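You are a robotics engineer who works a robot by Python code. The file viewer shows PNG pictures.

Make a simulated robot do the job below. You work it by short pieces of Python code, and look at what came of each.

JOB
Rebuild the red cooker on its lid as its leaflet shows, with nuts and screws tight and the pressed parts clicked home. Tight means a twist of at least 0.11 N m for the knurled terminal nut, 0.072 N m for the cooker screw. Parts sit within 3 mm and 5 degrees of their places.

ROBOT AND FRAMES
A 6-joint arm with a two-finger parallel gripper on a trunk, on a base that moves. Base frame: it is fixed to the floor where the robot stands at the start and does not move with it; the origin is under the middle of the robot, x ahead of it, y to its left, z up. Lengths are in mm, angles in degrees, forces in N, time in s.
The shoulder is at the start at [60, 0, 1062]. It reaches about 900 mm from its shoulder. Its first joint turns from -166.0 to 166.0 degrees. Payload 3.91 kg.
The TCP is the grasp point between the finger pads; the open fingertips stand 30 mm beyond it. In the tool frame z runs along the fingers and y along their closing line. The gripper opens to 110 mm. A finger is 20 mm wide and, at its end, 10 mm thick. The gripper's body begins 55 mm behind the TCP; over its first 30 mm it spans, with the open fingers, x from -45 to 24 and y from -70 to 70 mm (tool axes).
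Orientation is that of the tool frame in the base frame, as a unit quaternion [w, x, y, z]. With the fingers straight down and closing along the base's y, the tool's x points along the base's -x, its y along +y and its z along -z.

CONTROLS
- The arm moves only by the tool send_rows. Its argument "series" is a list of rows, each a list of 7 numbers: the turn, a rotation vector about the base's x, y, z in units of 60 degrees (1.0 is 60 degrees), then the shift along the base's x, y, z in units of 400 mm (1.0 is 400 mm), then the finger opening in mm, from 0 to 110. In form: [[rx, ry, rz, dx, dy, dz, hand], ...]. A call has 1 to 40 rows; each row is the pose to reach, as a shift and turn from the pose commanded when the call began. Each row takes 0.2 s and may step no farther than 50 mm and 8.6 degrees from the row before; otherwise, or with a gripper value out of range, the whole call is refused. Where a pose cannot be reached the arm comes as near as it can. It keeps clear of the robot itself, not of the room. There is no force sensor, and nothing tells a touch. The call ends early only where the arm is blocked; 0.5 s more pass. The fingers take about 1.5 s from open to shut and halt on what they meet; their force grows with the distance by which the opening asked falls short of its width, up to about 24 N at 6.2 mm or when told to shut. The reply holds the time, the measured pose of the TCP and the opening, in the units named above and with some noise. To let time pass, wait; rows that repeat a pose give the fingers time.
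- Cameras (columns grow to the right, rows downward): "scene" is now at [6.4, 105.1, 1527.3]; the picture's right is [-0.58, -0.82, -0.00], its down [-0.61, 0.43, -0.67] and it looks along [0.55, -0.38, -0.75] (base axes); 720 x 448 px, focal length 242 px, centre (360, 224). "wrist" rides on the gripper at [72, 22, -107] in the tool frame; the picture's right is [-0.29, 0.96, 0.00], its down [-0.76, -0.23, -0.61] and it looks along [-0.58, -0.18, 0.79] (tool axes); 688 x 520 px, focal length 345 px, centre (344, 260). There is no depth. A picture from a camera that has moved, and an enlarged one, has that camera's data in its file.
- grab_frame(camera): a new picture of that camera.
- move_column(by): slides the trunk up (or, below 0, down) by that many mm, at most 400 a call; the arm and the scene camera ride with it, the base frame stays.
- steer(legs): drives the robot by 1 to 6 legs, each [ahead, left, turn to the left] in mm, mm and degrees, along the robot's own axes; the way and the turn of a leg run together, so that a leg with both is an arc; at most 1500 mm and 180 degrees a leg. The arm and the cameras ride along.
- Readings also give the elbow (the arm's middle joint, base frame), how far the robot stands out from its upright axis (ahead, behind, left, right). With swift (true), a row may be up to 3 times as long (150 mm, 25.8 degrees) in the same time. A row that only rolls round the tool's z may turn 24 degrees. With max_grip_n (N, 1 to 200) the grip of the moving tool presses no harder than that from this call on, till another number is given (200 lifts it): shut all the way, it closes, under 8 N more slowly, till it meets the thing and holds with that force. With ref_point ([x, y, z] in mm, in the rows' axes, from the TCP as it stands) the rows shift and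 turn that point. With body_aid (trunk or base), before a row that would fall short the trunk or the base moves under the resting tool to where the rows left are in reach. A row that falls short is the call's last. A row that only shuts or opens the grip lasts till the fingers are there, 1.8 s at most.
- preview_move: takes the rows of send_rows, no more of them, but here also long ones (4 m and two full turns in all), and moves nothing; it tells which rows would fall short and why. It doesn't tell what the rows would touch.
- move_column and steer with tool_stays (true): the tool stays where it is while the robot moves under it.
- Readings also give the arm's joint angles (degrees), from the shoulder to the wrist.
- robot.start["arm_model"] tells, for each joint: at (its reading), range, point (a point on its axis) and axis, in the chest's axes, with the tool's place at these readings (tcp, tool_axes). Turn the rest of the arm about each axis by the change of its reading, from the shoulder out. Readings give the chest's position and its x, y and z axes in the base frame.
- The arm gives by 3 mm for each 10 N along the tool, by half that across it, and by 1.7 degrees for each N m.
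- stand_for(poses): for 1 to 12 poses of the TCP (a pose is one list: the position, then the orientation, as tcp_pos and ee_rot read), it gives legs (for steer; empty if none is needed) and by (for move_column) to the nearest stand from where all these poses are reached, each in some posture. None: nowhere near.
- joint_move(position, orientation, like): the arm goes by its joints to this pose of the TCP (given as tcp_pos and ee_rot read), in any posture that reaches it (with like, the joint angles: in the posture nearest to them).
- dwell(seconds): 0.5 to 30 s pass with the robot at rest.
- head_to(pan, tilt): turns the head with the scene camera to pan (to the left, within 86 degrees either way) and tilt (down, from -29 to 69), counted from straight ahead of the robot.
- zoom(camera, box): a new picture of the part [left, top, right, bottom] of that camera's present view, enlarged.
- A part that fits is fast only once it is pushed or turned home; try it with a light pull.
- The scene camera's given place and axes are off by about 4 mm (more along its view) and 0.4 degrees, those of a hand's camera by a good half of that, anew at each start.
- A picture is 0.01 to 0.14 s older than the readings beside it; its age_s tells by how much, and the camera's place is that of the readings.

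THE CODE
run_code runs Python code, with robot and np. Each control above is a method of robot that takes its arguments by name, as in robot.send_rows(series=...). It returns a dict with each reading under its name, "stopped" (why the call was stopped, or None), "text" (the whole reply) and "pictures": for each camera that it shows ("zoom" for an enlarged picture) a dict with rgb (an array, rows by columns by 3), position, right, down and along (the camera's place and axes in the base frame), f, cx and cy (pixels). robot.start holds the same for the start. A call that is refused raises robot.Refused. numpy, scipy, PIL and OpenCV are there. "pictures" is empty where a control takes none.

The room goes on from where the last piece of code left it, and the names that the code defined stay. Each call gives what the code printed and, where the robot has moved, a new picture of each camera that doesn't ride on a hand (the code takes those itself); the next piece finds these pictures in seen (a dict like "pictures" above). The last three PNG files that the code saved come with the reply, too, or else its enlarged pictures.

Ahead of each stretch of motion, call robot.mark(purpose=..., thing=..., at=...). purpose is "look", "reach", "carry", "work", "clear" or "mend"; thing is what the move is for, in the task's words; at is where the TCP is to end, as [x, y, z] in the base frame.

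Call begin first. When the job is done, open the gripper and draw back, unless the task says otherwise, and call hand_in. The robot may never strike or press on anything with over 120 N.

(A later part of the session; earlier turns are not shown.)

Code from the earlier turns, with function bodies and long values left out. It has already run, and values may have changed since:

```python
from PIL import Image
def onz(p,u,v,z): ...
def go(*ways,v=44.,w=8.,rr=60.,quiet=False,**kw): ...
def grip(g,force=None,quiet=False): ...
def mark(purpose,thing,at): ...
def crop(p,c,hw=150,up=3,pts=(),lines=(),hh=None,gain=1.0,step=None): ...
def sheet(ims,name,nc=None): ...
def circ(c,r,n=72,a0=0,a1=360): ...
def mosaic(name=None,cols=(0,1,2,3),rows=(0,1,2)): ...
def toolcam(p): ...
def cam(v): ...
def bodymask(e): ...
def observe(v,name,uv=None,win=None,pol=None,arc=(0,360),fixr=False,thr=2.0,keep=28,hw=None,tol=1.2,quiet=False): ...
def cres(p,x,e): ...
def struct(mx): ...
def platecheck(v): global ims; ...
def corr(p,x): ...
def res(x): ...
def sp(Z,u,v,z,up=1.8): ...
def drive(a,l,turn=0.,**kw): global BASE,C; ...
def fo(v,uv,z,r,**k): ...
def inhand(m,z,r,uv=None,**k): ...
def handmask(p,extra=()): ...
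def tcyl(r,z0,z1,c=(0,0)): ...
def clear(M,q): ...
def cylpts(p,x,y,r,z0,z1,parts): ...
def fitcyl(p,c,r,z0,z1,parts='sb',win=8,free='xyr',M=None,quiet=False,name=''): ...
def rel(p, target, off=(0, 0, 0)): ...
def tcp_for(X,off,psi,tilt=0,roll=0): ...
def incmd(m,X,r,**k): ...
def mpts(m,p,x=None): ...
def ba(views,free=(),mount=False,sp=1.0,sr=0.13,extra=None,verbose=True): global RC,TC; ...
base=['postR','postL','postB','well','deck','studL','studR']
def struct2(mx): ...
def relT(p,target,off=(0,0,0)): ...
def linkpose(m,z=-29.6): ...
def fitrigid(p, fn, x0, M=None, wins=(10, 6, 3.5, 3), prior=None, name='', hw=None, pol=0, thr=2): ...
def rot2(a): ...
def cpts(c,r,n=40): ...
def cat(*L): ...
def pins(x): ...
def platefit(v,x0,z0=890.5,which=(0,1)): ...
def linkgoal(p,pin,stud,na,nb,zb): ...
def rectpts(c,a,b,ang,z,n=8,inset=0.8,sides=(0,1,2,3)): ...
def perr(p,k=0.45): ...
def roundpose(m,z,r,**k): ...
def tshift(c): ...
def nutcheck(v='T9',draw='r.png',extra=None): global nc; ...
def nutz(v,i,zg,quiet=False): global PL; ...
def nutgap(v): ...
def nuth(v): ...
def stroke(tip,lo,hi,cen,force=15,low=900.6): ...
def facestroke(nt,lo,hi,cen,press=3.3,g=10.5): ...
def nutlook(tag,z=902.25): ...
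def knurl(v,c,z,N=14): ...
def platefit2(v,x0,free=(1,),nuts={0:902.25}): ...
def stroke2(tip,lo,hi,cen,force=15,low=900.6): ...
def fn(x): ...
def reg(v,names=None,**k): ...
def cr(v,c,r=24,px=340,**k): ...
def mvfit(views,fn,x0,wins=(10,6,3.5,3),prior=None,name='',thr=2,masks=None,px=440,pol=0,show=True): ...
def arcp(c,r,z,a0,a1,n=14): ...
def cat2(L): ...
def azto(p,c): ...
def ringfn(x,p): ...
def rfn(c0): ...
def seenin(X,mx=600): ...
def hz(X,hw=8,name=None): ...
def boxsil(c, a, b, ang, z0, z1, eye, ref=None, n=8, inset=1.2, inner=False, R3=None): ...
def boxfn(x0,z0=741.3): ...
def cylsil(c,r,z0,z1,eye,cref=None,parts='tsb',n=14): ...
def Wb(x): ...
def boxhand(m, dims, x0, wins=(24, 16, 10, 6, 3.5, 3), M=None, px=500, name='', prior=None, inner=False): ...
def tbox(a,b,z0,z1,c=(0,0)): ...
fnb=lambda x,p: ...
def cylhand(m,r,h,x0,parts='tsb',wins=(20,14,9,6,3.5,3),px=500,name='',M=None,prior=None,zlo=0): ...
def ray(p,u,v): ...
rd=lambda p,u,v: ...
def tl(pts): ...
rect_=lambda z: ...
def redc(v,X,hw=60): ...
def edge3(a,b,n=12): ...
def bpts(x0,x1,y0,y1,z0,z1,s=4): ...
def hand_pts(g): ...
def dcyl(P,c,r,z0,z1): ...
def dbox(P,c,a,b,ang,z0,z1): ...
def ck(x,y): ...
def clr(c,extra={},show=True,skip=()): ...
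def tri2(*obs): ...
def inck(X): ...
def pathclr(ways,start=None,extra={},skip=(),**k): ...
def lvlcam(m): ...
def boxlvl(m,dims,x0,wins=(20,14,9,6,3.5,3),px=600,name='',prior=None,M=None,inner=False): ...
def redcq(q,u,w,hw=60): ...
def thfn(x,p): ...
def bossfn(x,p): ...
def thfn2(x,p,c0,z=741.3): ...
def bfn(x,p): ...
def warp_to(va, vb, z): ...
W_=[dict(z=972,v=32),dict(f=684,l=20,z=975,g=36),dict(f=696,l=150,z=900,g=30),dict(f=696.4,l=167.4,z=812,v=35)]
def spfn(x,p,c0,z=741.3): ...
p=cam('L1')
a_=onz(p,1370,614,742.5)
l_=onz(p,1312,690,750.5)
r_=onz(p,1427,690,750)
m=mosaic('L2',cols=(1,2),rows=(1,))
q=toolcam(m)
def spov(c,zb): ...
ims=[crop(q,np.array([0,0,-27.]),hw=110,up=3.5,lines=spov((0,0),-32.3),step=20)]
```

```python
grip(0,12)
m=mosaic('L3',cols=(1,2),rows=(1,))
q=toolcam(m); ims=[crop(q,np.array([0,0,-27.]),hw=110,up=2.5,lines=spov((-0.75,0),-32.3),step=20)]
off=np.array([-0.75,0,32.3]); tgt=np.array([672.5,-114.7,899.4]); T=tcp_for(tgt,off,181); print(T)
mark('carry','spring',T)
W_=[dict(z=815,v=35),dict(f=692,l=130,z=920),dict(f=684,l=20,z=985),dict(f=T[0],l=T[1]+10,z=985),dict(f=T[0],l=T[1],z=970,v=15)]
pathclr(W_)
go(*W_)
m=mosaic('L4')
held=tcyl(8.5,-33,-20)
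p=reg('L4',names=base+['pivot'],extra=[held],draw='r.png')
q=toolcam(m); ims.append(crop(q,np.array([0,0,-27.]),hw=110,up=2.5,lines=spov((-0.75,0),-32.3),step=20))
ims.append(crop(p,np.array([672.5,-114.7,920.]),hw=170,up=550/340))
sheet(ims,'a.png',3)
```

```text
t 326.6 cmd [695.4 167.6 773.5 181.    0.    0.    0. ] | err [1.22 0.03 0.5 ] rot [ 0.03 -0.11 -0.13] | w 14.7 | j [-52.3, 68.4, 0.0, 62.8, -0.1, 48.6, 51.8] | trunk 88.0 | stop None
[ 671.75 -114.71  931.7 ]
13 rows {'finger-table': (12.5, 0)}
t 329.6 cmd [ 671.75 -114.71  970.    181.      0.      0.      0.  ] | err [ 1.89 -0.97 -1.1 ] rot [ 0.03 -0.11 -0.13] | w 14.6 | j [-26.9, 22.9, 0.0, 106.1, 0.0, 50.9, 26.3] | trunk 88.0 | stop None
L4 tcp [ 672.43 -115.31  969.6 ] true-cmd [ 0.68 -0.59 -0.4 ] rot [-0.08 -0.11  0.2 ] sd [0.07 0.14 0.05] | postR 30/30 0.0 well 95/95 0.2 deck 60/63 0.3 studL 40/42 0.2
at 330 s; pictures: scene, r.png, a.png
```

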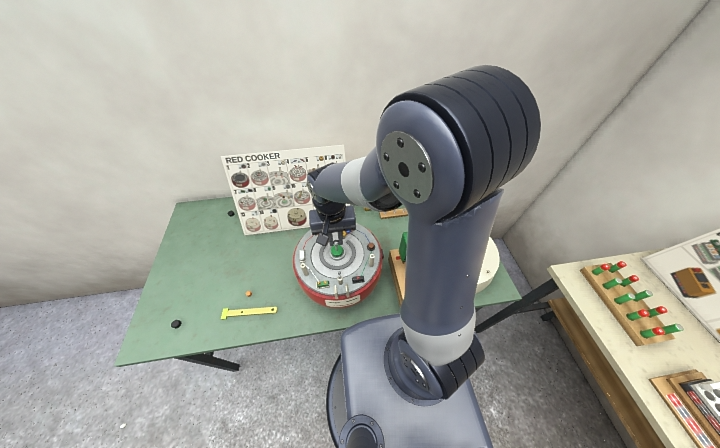

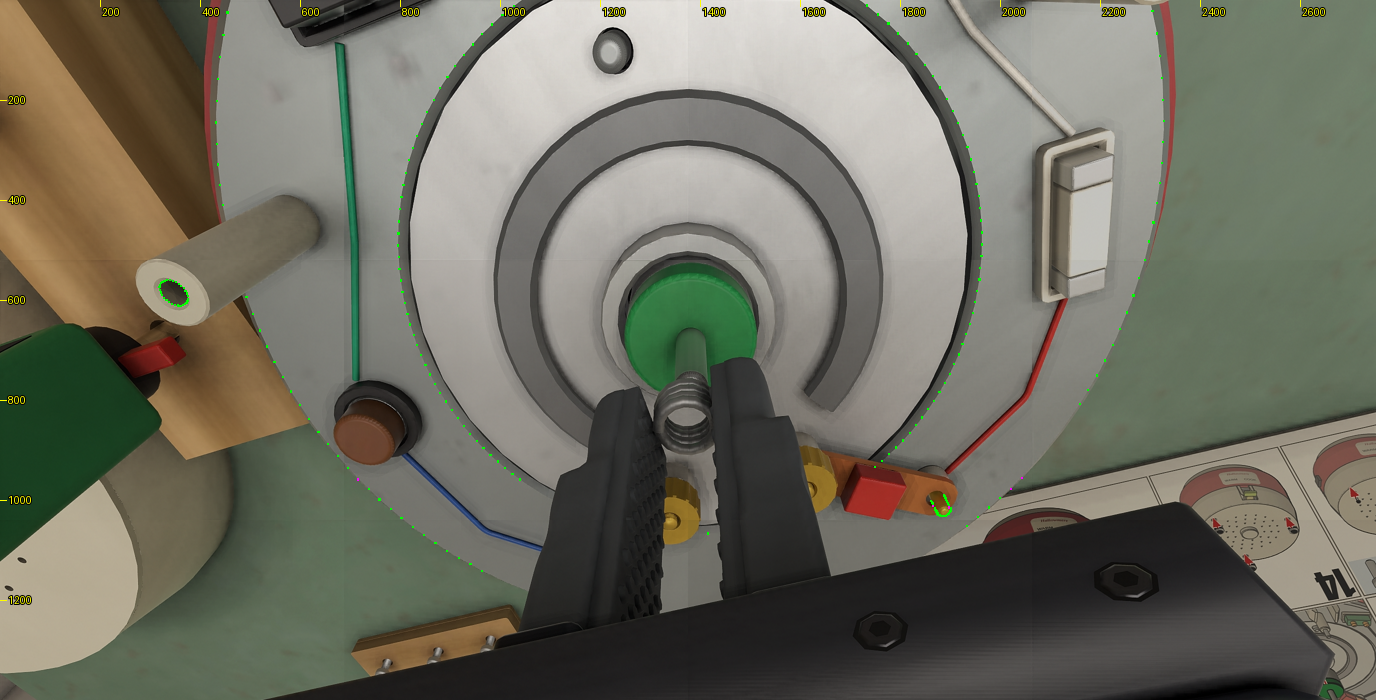

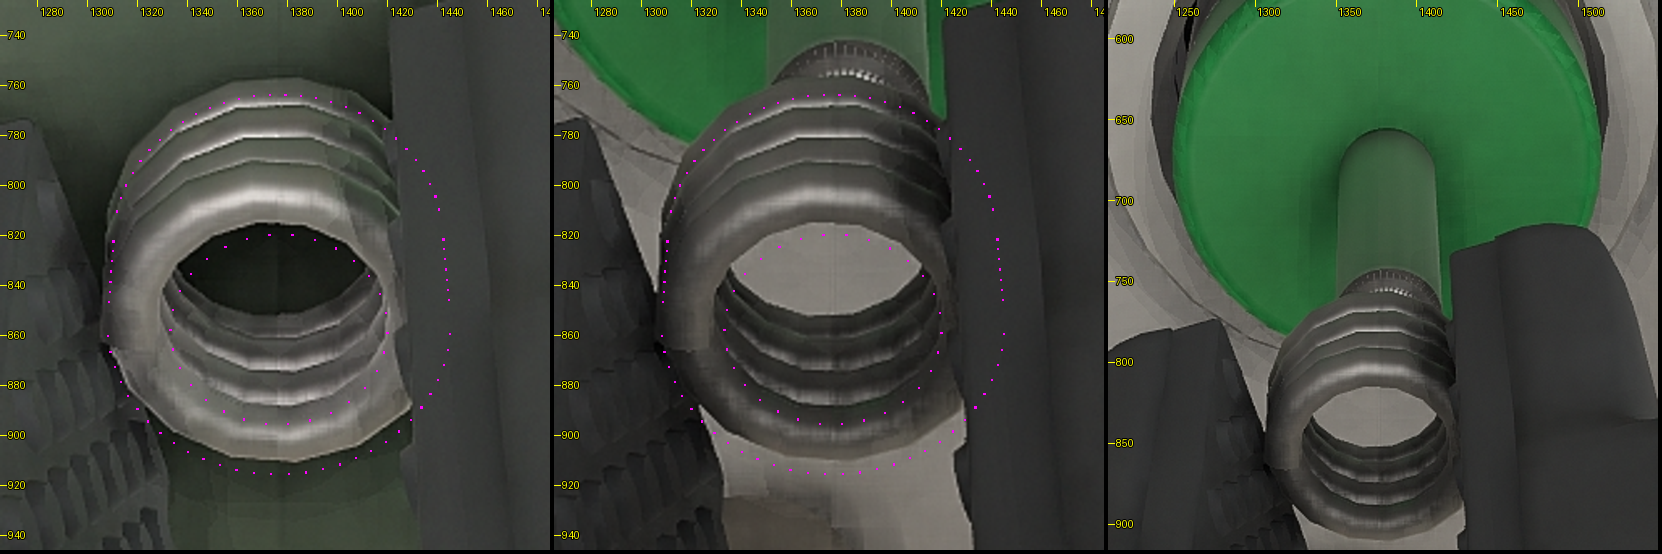

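```python
ims=[]
def stemfn(x,p):
    c=x[:2]; e=p['position']; c0=(672.5,-114.7)
    return cat2([cylsil(c,4,899.4,925,e,cref=c0,parts='sb',n=16),cylsil(c,18.05,890.6,890.6,e,cref=c0,parts='b',n=20),cylsil(c,4,926,926.1,e,cref=c0,parts='b',n=8)])
xs=mvfit(['L4'],stemfn,[672.8,-114.5],wins=(8,5,3.5,3),name='stem',px=500)
sheet(ims,'a.png',1)
off=np.array([0,-0.15,32.3]); tgt=np.array([xs[0],xs[1],899.4]); T=tcp_for(tgt,off,181); e=perr(p); print(T,e)
go(dict(f=T[0]-e[0],l=T[1]-e[1],z=962.5,v=6),dict(z=955.5,v=3))
m=mosaic('L5')
p=reg('L5',extra=[held],draw=None); print(relT(p,tgt,off))
q=toolcam(m); ims.append(crop(q,np.array([0,0,-27.]),hw=125,up=2,lines=spov((0,0.15),-32.3),step=20))
sheet(ims,'a.png',2)
```

```text
stem [ 672.92 -114.45] inl 29/44 med 0.64
[ 672.92 -114.3   931.7 ] [ 0.14 -0.27 -0.07]
t 330.9 cmd [ 672.78 -114.03  955.5   181.      0.      0.      0.  ] | err [ 1.44 -0.57 -1.2 ] rot [ 0.03 -0.11 -0.13] | w 14.6 | j [-27.1, 24.9, 0.0, 106.6, 0.0, 48.4, 26.5] | trunk 88.0 | stop None
L5 tcp [ 673.48 -113.67  955.03] true-cmd [ 0.7   0.36 -0.47] rot [-0.06 -0.11  0.18] sd [0.06 0.12 0.04] | postR 30/30 0.0 well 95/95 0.2 deck 59/62 0.3 studL 43/43 0.2
[ -0.62  -0.59 -23.33]
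at 331 s; pictures: scene, a.png
```

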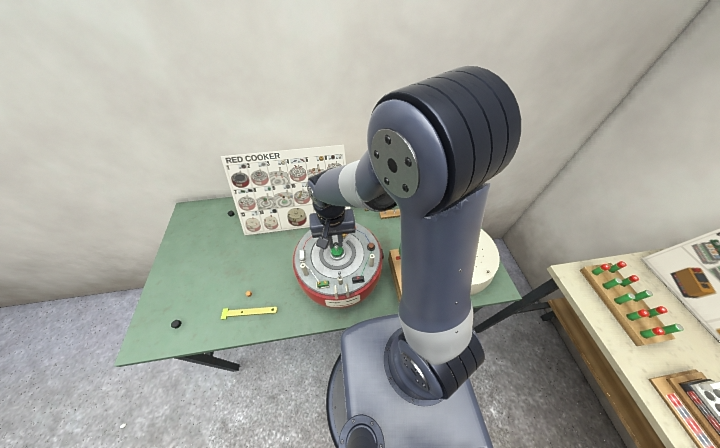

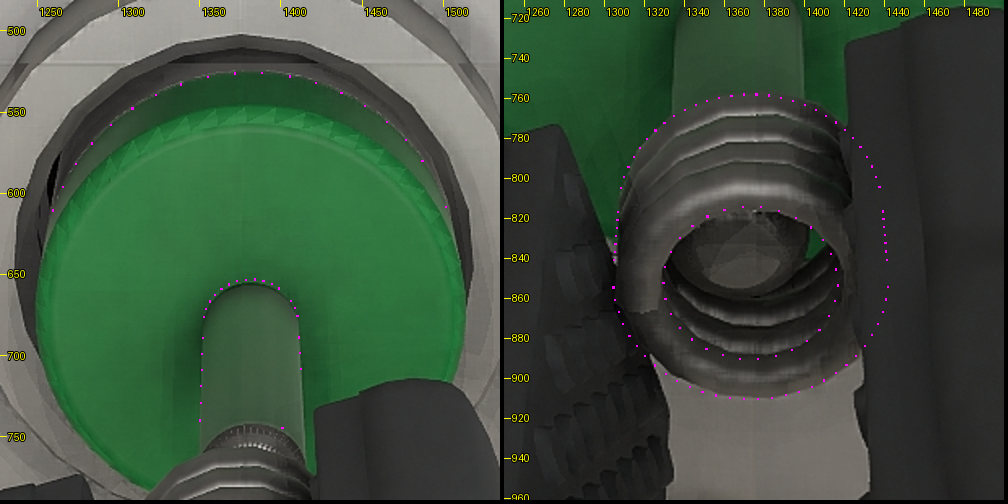

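```python
go(dict(f=672.35,l=-114.5,z=950,v=4),dict(z=935,v=7),dict(z=931.6,v=2.5))
m=mosaic('L6')
p=reg('L6',extra=[held],draw=None); print(relT(p,tgt,off))
q=toolcam(m); ims=[crop(q,np.array([0,0,-22.]),hw=210,up=1.8,lines=spov((0,0.15),-32.3),step=50)]
sheet(ims,'a.png',1)
```

```text
t 332.6 cmd [ 672.35 -114.5   931.6   181.      0.      0.      0.  ] | err [ 1.07 -1.18  1.5 ] rot [ 0.08 -0.33 -0.02] | w 14.6 | j [-27.0, 27.5, 0.0, 107.8, -0.1, 44.3, 26.4] | trunk 88.0 | stop None
L6 tcp [ 672.9 -114.7  933.8] true-cmd [ 0.55 -0.2   2.2 ] rot [-0.01 -0.21  0.1 ] sd [0.13 0.11 0.04] | postR 30/30 0.0 well 92/92 0.2 deck 57/58 0.5
[-0.1   0.41 -2.1 ]
at 333 s; pictures: scene, a.png
```

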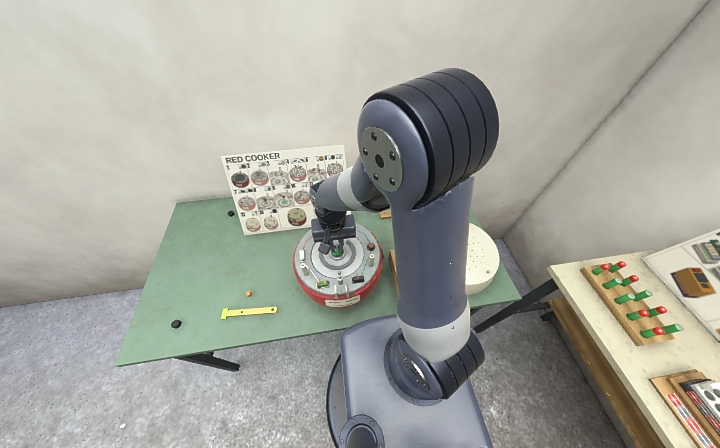

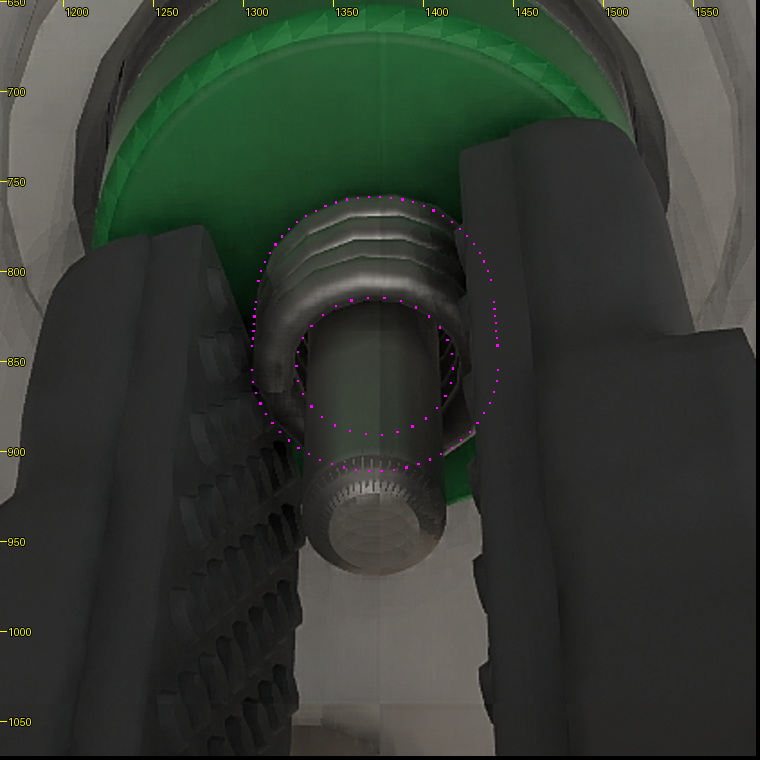

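```python
mark('clear','spring',[672.4,-114.5,972])
go(dict(z=933.4,g=24,v=5),dict(z=933.4,g=25),quiet=True,max_grip_n=200)
h1=np.array([577.3,205.5]); h2=np.array([571.6,109.4]); u_=(h1-h2)/np.linalg.norm(h1-h2); gp=h2+u_*60; print(gp,np.degrees(np.arctan2(u_[1],u_[0])))
mark('reach','lever',[*gp,773.3])
W_=[dict(z=975,v=32),dict(f=650,l=0,z=982,psi=150,g=30),dict(f=585,l=150,z=905,psi=98,g=32),dict(f=gp[0],l=gp[1],z=850,psi=86.6),dict(z=822,v=30)]
pathclr(W_)
go(*W_)
m=mosaic('M1')
Image.fromarray(m['rgb']).resize((1376,780)).save('b.png')
```

```text
[575.15 169.29] 86.60557994900643
16 rows {'finger-cooker': (31.4, 0), 'finger-postL': (7.6, 5)}
t 336.8 cmd [575.15 169.29 822.    86.6    0.     0.    32.  ] | err [ 0.25  0.77 -1.7 ] rot [-0.22 -0.13 -0.01] | w 31.4 | j [-63.8, 56.4, 0.0, 79.3, -0.2, 44.3, 157.6] | trunk 88.0 | stop None
at 337 s; pictures: scene, b.png
```

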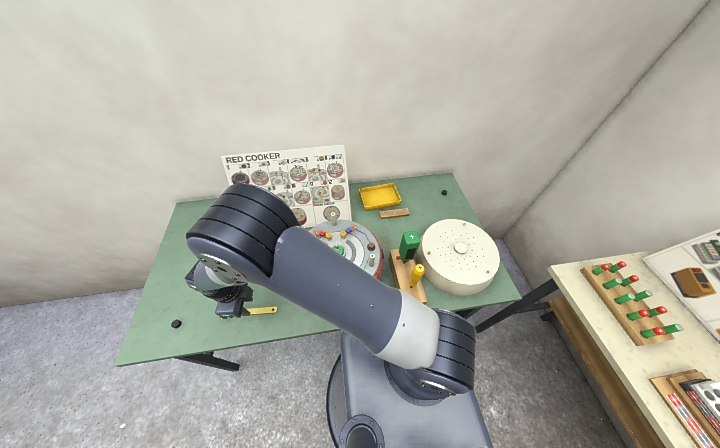

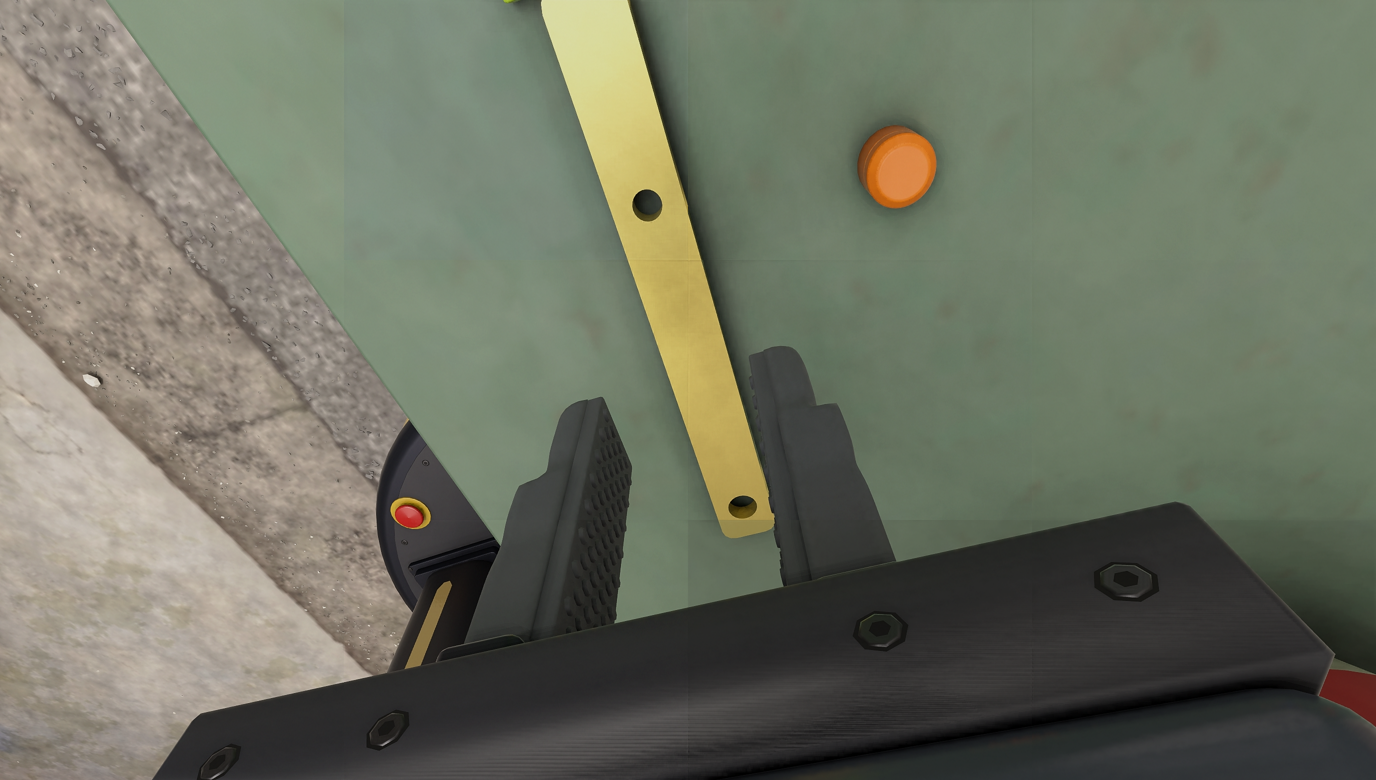

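```python
p=cam('M1'); print(p['tcp'])
def levpts(c,ang,z,sp=96.,r1=3.6,r2=4.6,w=9.0,s0=-8,s1=135,holes=(1,1),tilt=0):
    # c: end hole; ang: heading towards the knob
    u=np.array([np.cos(np.radians(ang)),np.sin(np.radians(ang)),0]); n=np.array([-u[1],u[0],0]); o=np.array([c[0],c[1],z]); L=[]
    if holes[0]: L.append(arcp(o+u*sp,r1,z,0,345,24))
    if holes[1]: L.append(arcp(o,r2,z,0,345,24))
    for sg in (1,-1):
        s=np.linspace(s0,s1,30); L.append((o+s[:,None]*u+sg*w*n,np.tile(u,(30,1))))
    X,T_=cat2(L); X[:,2]+=((X-o)@u-60)*np.tan(np.radians(tilt)); return X,T_
ims=[]
a_=onz(p,1485,1014,747.3); b_=onz(p,1294,410,747.3); print(a_,b_,np.linalg.norm(a_-b_))
ang=np.degrees(np.arctan2(*(b_-a_)[1::-1]))
xl=mvfit(['M1'],lambda x,p:levpts(x[:2],x[2],747.3,x[3],x[4],x[5],x[6],tilt=x[7]),[a_[0],a_[1],ang,np.linalg.norm(a_-b_),3.6,4.6,9,0],wins=(10,6,3.5,3),name='lever',px=700)
cr('M1',a_,r=14,px=350); cr('M1',b_,r=14,px=350)
sheet(ims[1:],'a.png',2); sheet(ims[:1],'b.png',1)
fnc=lambda x,p: cylsil(x[:2],x[2],741.3,741.3+x[3],p['position'],cref=(635.6,191.7),parts='tb',n=20)
xo=mvfit(['M1'],fnc,[635.6,191.7,9,11],wins=(16,10,6,3.5,3),name='cap',show=False)
```

```text
[574.22 170.14 821.4 ]
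[570.66 107.97 747.3 ] [576.76 204.77 747.3 ] 96.99096614900523
lever [570.67 107.82  86.38  96.99   3.7    4.7    9.11   0.06] inl 101/101 med 0.01
cap [635.92 191.76   7.98  11.53] inl 40/40 med 0.02
at 337 s; pictures: a.png, b.png
```

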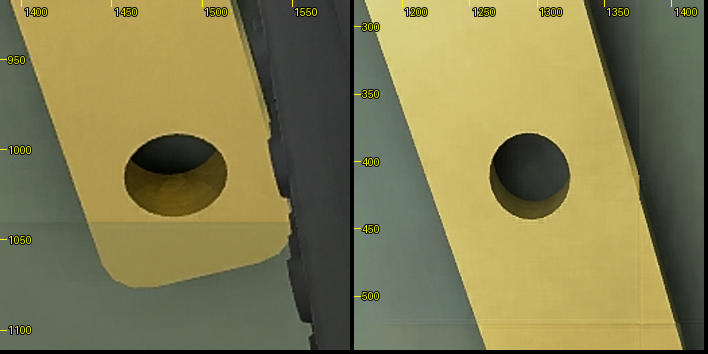

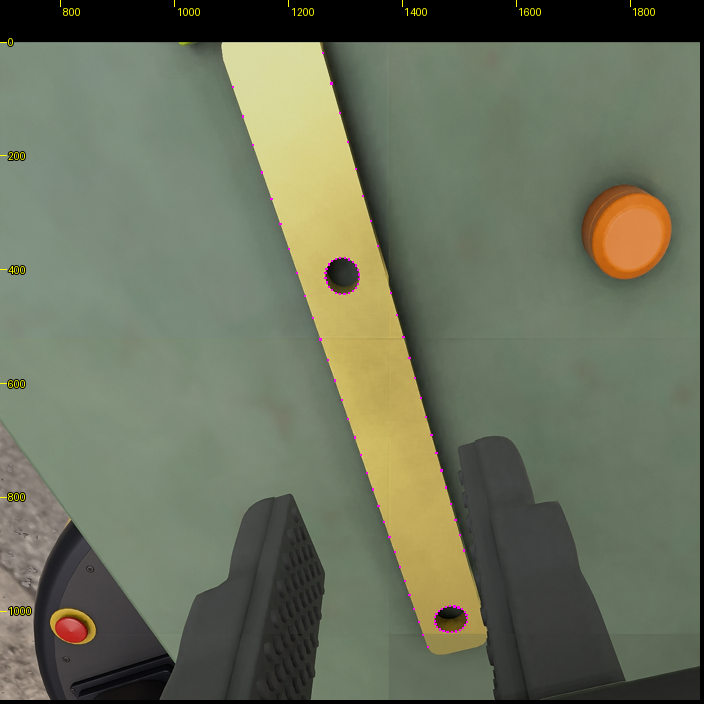

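```python
xl=mvfit(['M1'],lambda x,p:levpts(x[:2],x[2],x[3],96,x[4],x[5],x[6]),[570.9,109,86.38,749.2,3.66,4.65,9],wins=(10,6,3.5,3),name='lever',show=False)
u_=np.array([np.cos(np.radians(xl[2])),np.sin(np.radians(xl[2]))]); gp=xl[:2]+u_*58; print(gp)
go(dict(f=gp[0]+0.1,l=gp[1]-0.2,z=773.5,psi=86.4,g=27,v=25))
m=mosaic('M2')
def levhand(m,x0,wins=(20,12,8,5,3.5,3),holes=(1,1),px=600):
    return mvfit([toolcam(m)],lambda x,p:levpts(x[:2],x[2],x[3],96,3.66,4.65,9.0,holes=holes,s0=-6,s1=128,tilt=x[4]),x0,wins=wins,masks=[handmask(m)],name='lever in hand',px=px,prior=[9,9,9,9,2])
ims=[]
x=levhand(m,[-58,0,0,-24.3,0]); sheet(ims,'a.png',1)
```

```text
lever [570.97 109.14  86.39 749.05   3.66   4.65   9.03] inl 101/101 med 0.01
[574.62 167.03]
t 338.5 cmd [574.72 166.83 773.5   86.4    0.     0.    27.  ] | err [ 1.35 -1.14 -1.2 ] rot [ 0.1  -0.06  0.09] | w 27.0 | j [-63.3, 62.2, 0.0, 78.8, 0.0, 38.9, 157.1] | trunk 88.0 | stop None
lever in hand [-57.42   1.97  -0.18 -23.89  -0.09] inl 72/72 med 0.02
at 339 s; pictures: scene, a.png
```

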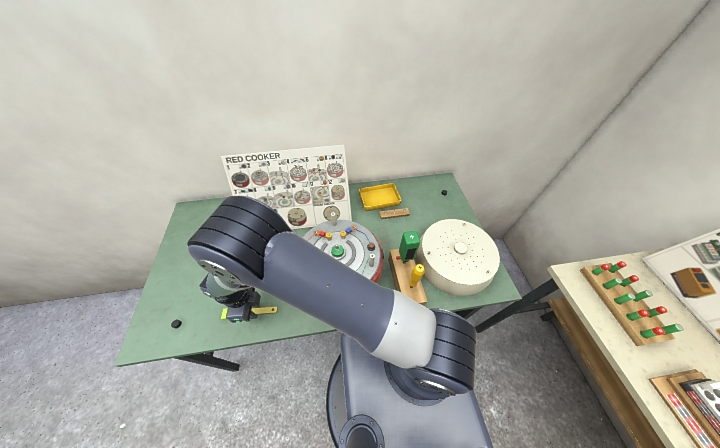

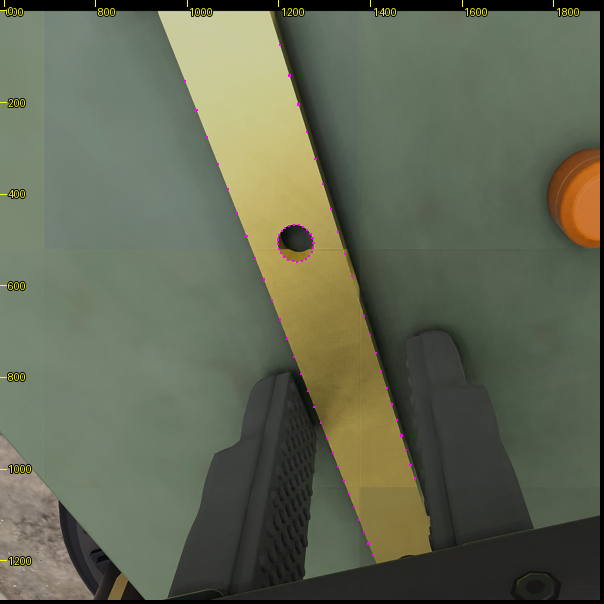

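```python
go(dict(d=tshift([0,1.4,0]),g=22),quiet=True)
grip(0,200)
m=mosaic('M3')
ims=[]
xh=levhand(m,[-57.4,0,0,-24,0],wins=(14,8,5,3.5,3)); sheet(ims,'a.png',1)
```

```text
t 339.6 cmd [573.32 166.92 773.5   86.4    0.     0.     0.  ] | err [ 1.48  0.15 -0.5 ] rot [0.   0.   0.09] | w 17.5 | j [-63.5, 62.2, 0.0, 78.9, -0.1, 38.9, 157.2] | trunk 88.0 | stop None
lever in hand [-57.41   0.19  -0.22 -23.12  -0.14] inl 58/58 med 0.04
at 340 s; pictures: scene, a.png
```

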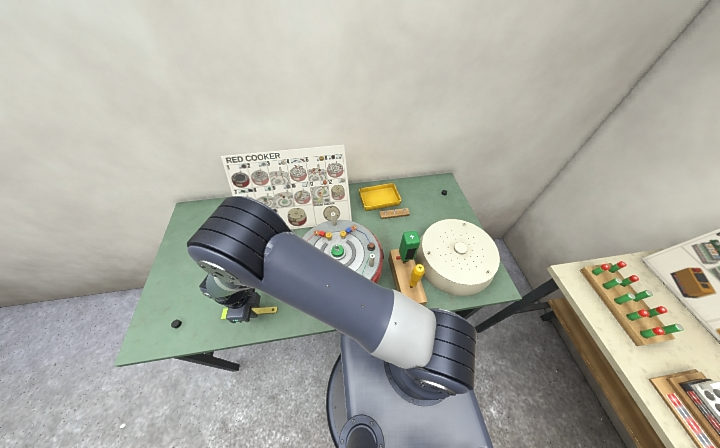

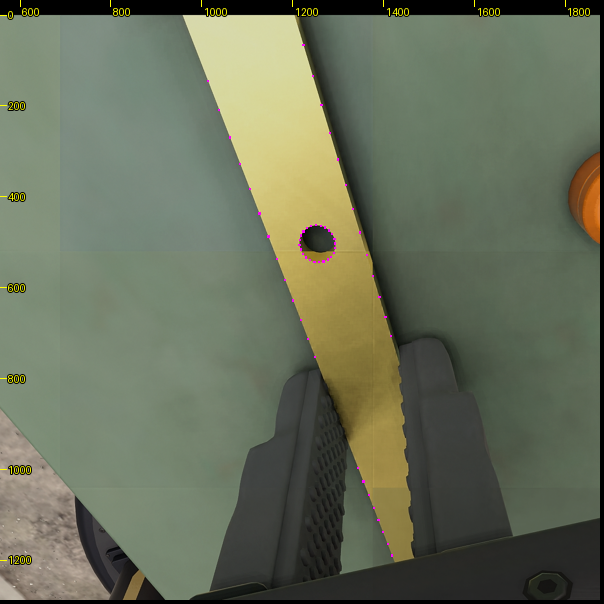

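```python
piv=np.array([576.16,-115.79]); stem=np.array([672.9,-114.5]); mid=(piv+stem)/2
off=np.array([-57.41+48,0.0,31.1]); tgt=np.array([*mid,911.4]); T=tcp_for(tgt,off,180.95); print(T)
mark('carry','lever',T)
W_=[dict(z=830,v=35),dict(f=580,l=150,z=930,psi=105),dict(f=595,l=70,z=992,psi=130),dict(f=T[0],l=T[1]+15,z=992,psi=177),dict(f=T[0],l=T[1],z=985,psi=180.85),dict(z=969,v=15)]
pathclr(W_)
go(*W_)
m=mosaic('M4')
held=tbox(90,10.5,-32,-22,c=(18,0))
p=reg('M4',names=base+['pivot'],extra=[held],draw='r.png')
ims=[]
xh=levhand(m,[-57.4,0.2,-0.2,-23.1,0],wins=(8,5,3.5,3)); 
print(relT(p,tgt,off))
ims.append(crop(p,np.array([576.16,-115.79,930.]),hw=100,up=3,lines=[(circ(np.array([576.16,-115.79,927.0]),3,30),0)]))
sheet(ims,'a.png',2)
```

```text
[ 615.12 -115.3   942.5 ]
16 rows {'finger-table': (13.6, 0), 'finger-postL': (25.0, 10), 'finger-pivot': (23.7, 15)}
t 343.2 cmd [ 615.12 -115.3   969.    180.85    0.      0.      0.  ] | err [ 0.29 -0.2   1.5 ] rot [ 0.17 -0.19  0.02] | w 17.5 | j [-31.9, 16.5, 0.0, 114.9, 0.1, 48.5, 31.2] | trunk 88.0 | stop None
M4 tcp [ 615.24 -114.45  970.27] true-cmd [0.11 0.85 1.27] rot [ 0.04 -0.13  0.33] sd [0.05 0.09 0.04] | postR 30/30 0.0 postL 30/30 0.2 well 87/87 0.2 deck 78/78 0.3
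lever in hand [-57.5    0.21  -0.22 -23.26  -0.08] inl 58/58 med 0.20
[ -0.19  -0.91 -27.8 ]
at 343 s; pictures: scene, r.png, a.png
```

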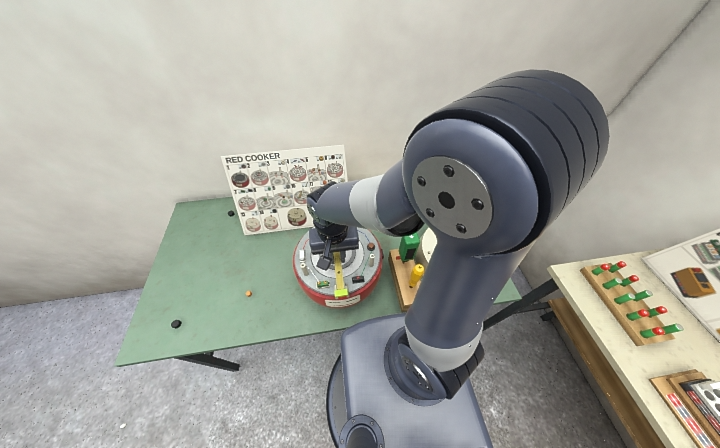

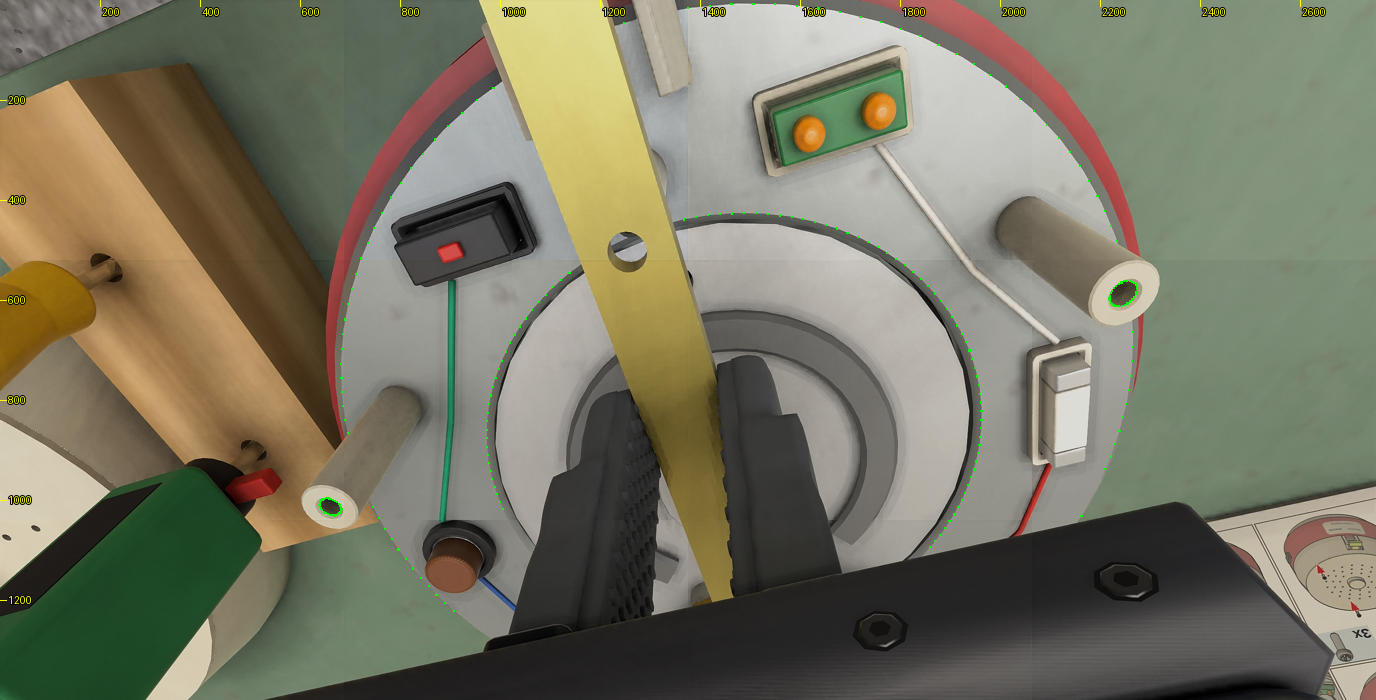

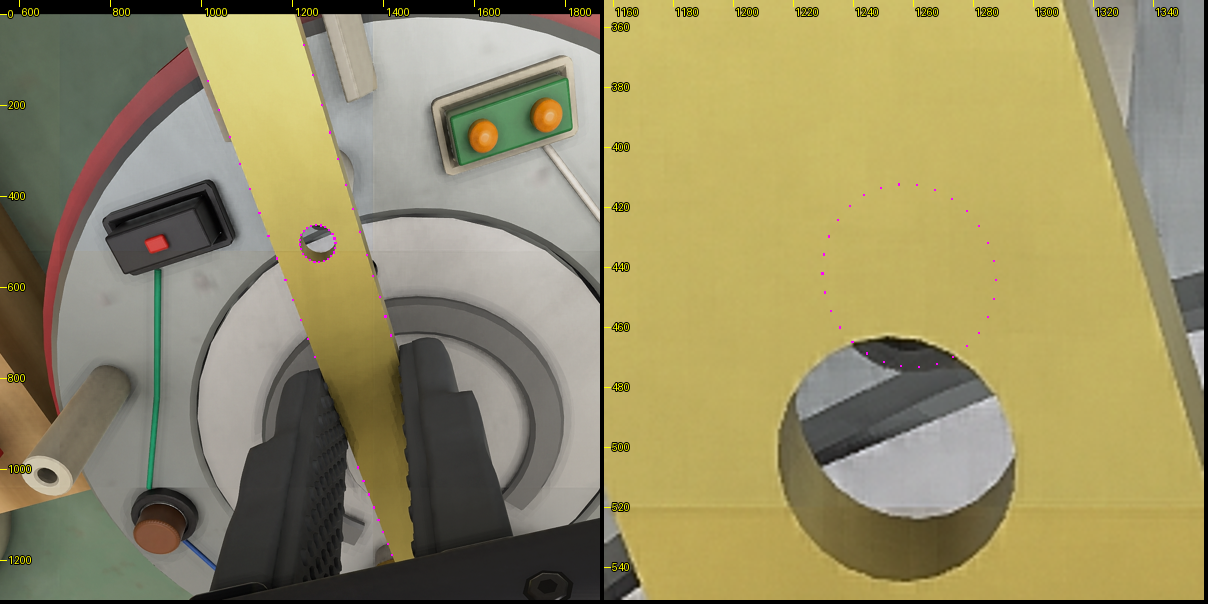

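```python
e=perr(p); print(e)
go(dict(f=T[0]-e[0],l=T[1]-e[1],z=961.5,psi=180.72,v=5),dict(z=954.5,v=2.5))
m=mosaic('M5')
p=reg('M5',names=base,extra=[held],draw=None)
ims=[]
xh=levhand(m,[-57.4,0.2,-0.2,-23.1,0],wins=(8,5,3.5,3)); 
print(relT(p,tgt,off))
ims=[crop(p,np.array([576.16,-115.79,930.]),hw=100,up=3,lines=[(circ(np.array([576.16,-115.79,927.0]),3,30),0)])]
pz=hz((640,-115,925),hw=24); ims.append(crop(pz,np.array([640,-115,925.]),hw=224,up=600/448))
sheet(ims,'a.png',2)
```

```text
[-0.11  0.38  0.68]
t 344.7 cmd [ 615.24 -115.68  954.5   180.72    0.      0.      0.  ] | err [-0.04 -0.93 -1.4 ] rot [ 0.28 -0.17  0.04] | w 17.5 | j [-31.5, 18.5, 0.0, 116.0, 0.3, 45.3, 30.9] | trunk 88.0 | stop None
M5 tcp [ 615.07 -116.02  954.77] true-cmd [-0.17 -0.34  0.27] rot [ 0.12 -0.08  0.31] sd [0.03 0.09 0.03] | postR 30/30 0.0 postL 30/30 0.2 well 81/81 0.2 deck 75/77 0.5
lever in hand [-57.49   0.2   -0.22 -23.23  -0.08] inl 57/58 med 0.13
[  0.01   0.64 -12.28]
at 345 s; pictures: scene, a.png
```

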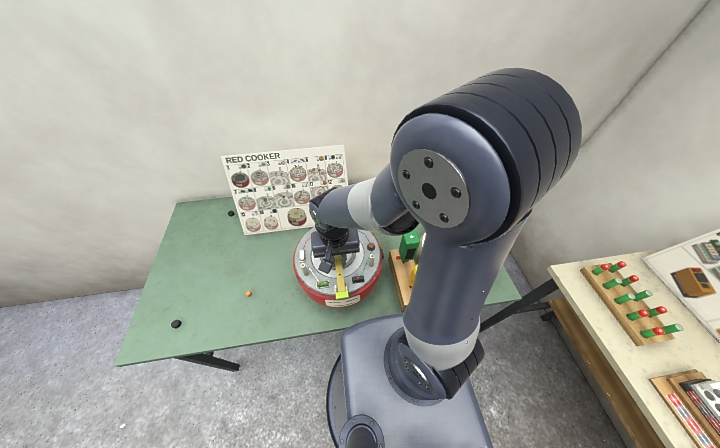

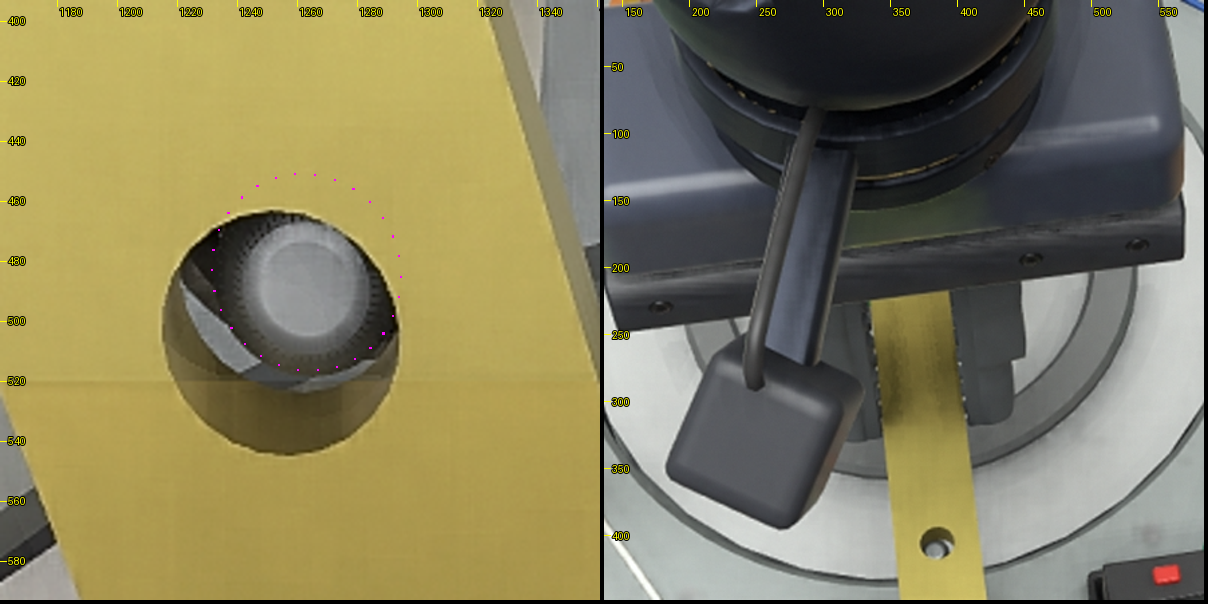

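```python
go(dict(l=-115.25,z=951,v=3),dict(z=944.5,v=4),dict(z=941.7,v=2))
m=mosaic('M6')
p=reg('M6',names=base,extra=[held],draw=None)
ims=[]
xh=levhand(m,[-57.4,0.2,-0.2,-23.1,0],wins=(8,5,3.5,3),holes=(0,0)); 
print(relT(p,tgt,off))
ims.append(crop(p,np.array([565,-115.79,920.]),hw=300,up=1))
sheet(ims,'a.png',2)
```

```text
t 346.0 cmd [ 615.24 -115.25  941.7   180.72    0.      0.      0.  ] | err [0.62 0.2  1.5 ] rot [0.22 0.05 0.15] | w 17.5 | j [-31.8, 20.3, 0.0, 116.4, 0.4, 43.3, 31.0] | trunk 88.0 | stop None
M6 tcp [ 614.62 -114.94  944.24] true-cmd [-0.61  0.31  2.54] rot [0.08 0.06 0.36] sd [0.03 0.08 0.03] | postR 30/30 0.2 postL 30/30 0.2 well 78/78 0.2 deck 71/71 0.5
lever in hand [-57.4    0.31  -0.26 -23.42   0.4 ] inl 34/34 med 0.03
[ 0.53 -0.42 -1.73]
at 346 s; pictures: scene, a.png
```

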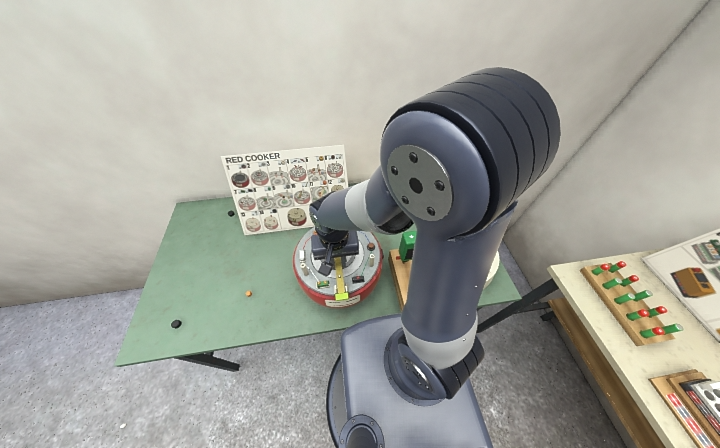

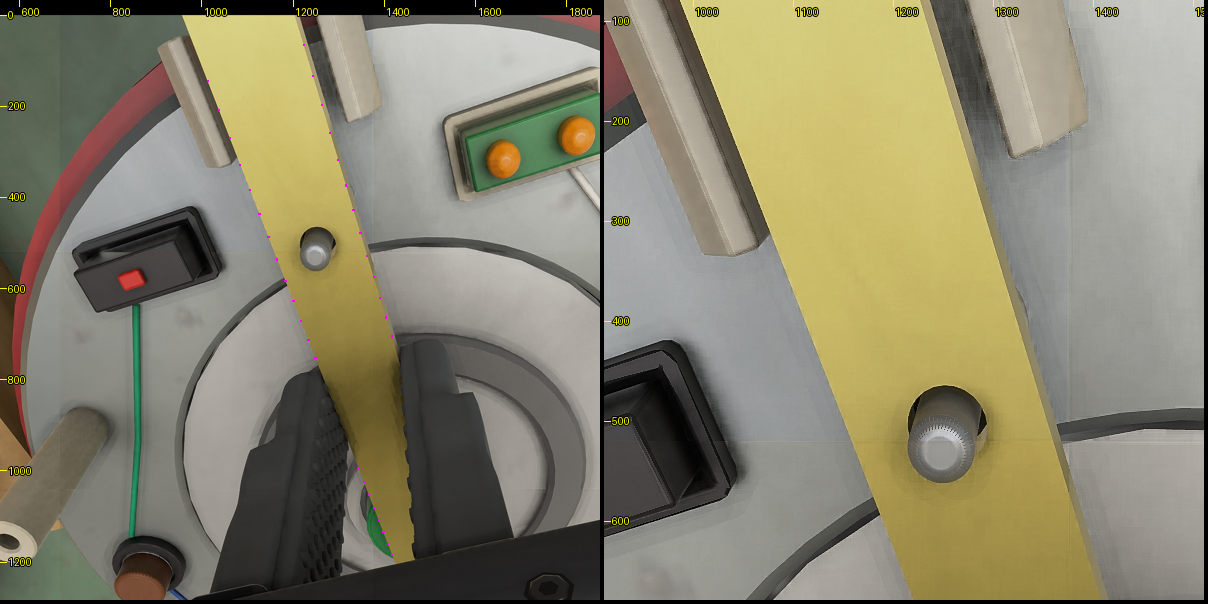

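```python
ims=[]
def colfn(x,p):
    c=(576.16,-115.79); e=p['position']
    return cat2([cylsil(c,x[0],881.4,x[1],e,parts='tsb',n=16),cylsil(c,3,x[2],x[2],e,parts='b',n=10)])
x=mvfit(['A','B','J4'],colfn,[7,912.4,913.2],wins=(6,4,3),name='column',px=400)
sheet(ims,'a.png',3)
```

```text
column [  6.94 912.56 913.42] inl 135/157 med 0.67
at 346 s; pictures: a.png
```

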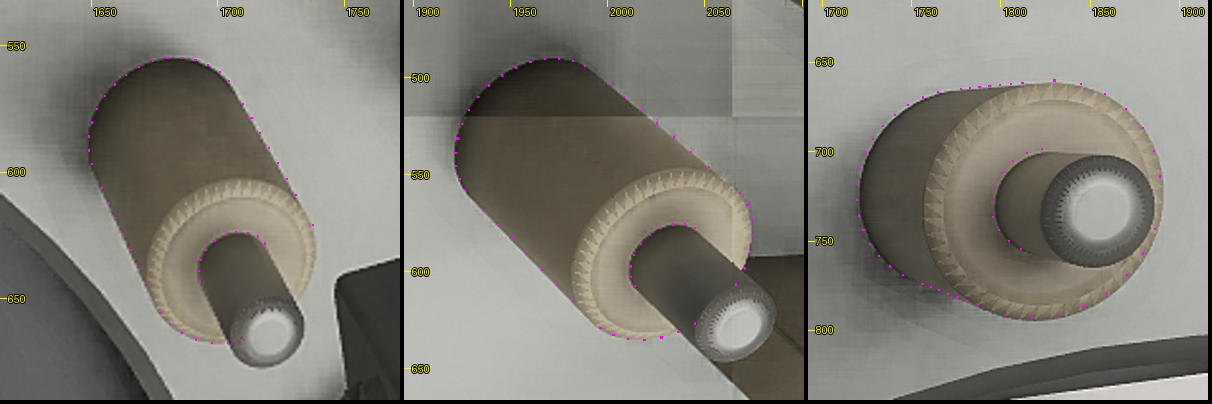

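```python
mark('clear','lever',[615,-115,985])
go(dict(z=943.8,g=26,v=5),dict(z=943.8,g=27),quiet=True)
mark('reach','pivot cap',[635.9,191.8,773.5])
W_=[dict(z=988,v=32),dict(f=625,l=30,z=990,g=28),dict(f=635,l=170,z=900),dict(f=635.9,l=191.6,z=812,v=35)]
pathclr(W_)
go(*W_)
m=mosaic('N1',cols=(1,2),rows=(0,1))
ims=[]
fnc=lambda x,p: cylsil(x[:2],x[2],741.3,741.3+x[3],p['position'],cref=(635.6,191.7),parts='tsb',n=20)
xo=mvfit(['N1'],fnc,[635.9,191.7,8,11.5],wins=(20,14,9,6,3.5,3),name='cap',px=500); print(cam('N1')['tcp'])
pz=hz((620,-115,915),hw=37); ims.append(crop(pz,np.array([620,-115,915.]),hw=224,up=500/448))
sheet(ims,'a.png',2)
```

```text
13 rows {'finger-pivot': (24.0, 0), 'finger-postL': (19.3, 4)}
t 349.6 cmd [635.9  191.6  812.   180.72   0.     0.    28.  ] | err [ 1.15  0.67 -0.2 ] rot [ 0.03 -0.11  0.15] | w 27.5 | j [-58.9, 62.8, 0.0, 67.0, -0.1, 50.1, 58.3] | trunk 88.0 | stop None
cap [635.18 191.29   7.97  11.72] inl 54/54 med 0.04
[636.58 192.05 811.76]
at 350 s; pictures: scene, a.png
```

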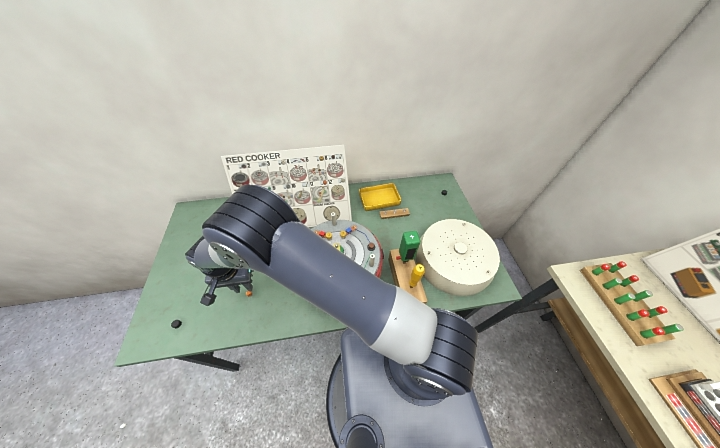

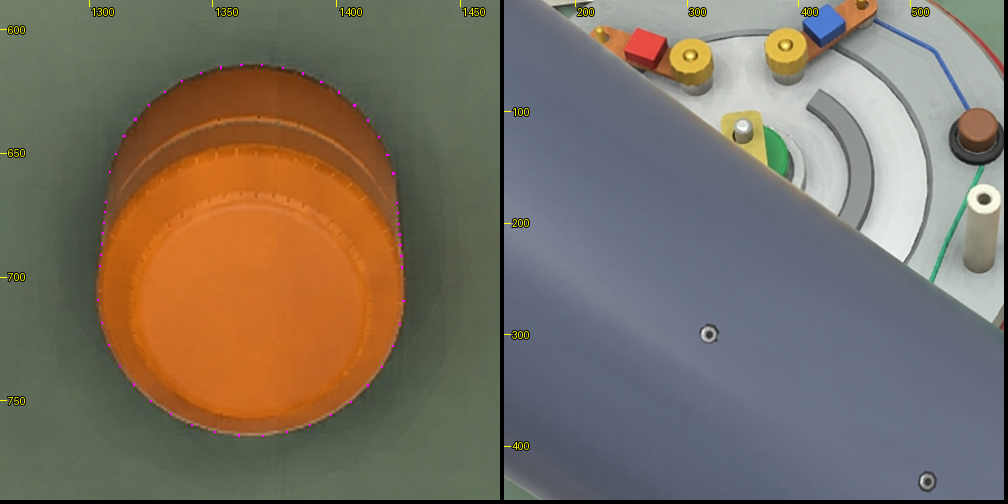

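```python
go(dict(f=635.0,l=191.1,z=774,g=24,v=25))
m=mosaic('N2',cols=(1,2),rows=(1,))
ims=[]
x=cylhand(m,7.97,11.72,[0,0,-32.7],name='cap in hand')
if abs(x[1])<1.8:
    grip(0)
    m=mosaic('N3',cols=(1,2),rows=(1,))
    x=cylhand(m,7.97,11.72,[x[0],0,x[2]],name='cap in hand',wins=(12,8,5,3))
sheet(ims,'a.png',2)
```

```text
t 350.7 cmd [635.   191.1  774.   180.72   0.     0.    24.  ] | err [ 1.77  1.48 -0.9 ] rot [-0.25  0.06  0.15] | w 24.0 | j [-58.9, 67.1, 0.0, 65.9, -0.1, 47.0, 58.4] | trunk 88.0 | stop None
cap in hand [  0.56   0.06 -33.23] inl 54/54 med 0.24
t 351.3 cmd [635.   191.1  774.   180.72   0.     0.     0.  ] | err [ 1.33  1.25 -0.8 ] rot [-0.25  0.06  0.15] | w 14.8 | j [-58.9, 67.1, 0.0, 66.0, -0.1, 47.0, 58.4] | trunk 88.0 | stop None
cap in hand [  0.16   0.15 -33.5 ] inl 20/20 med 0.14
at 351 s; pictures: scene, a.png
```

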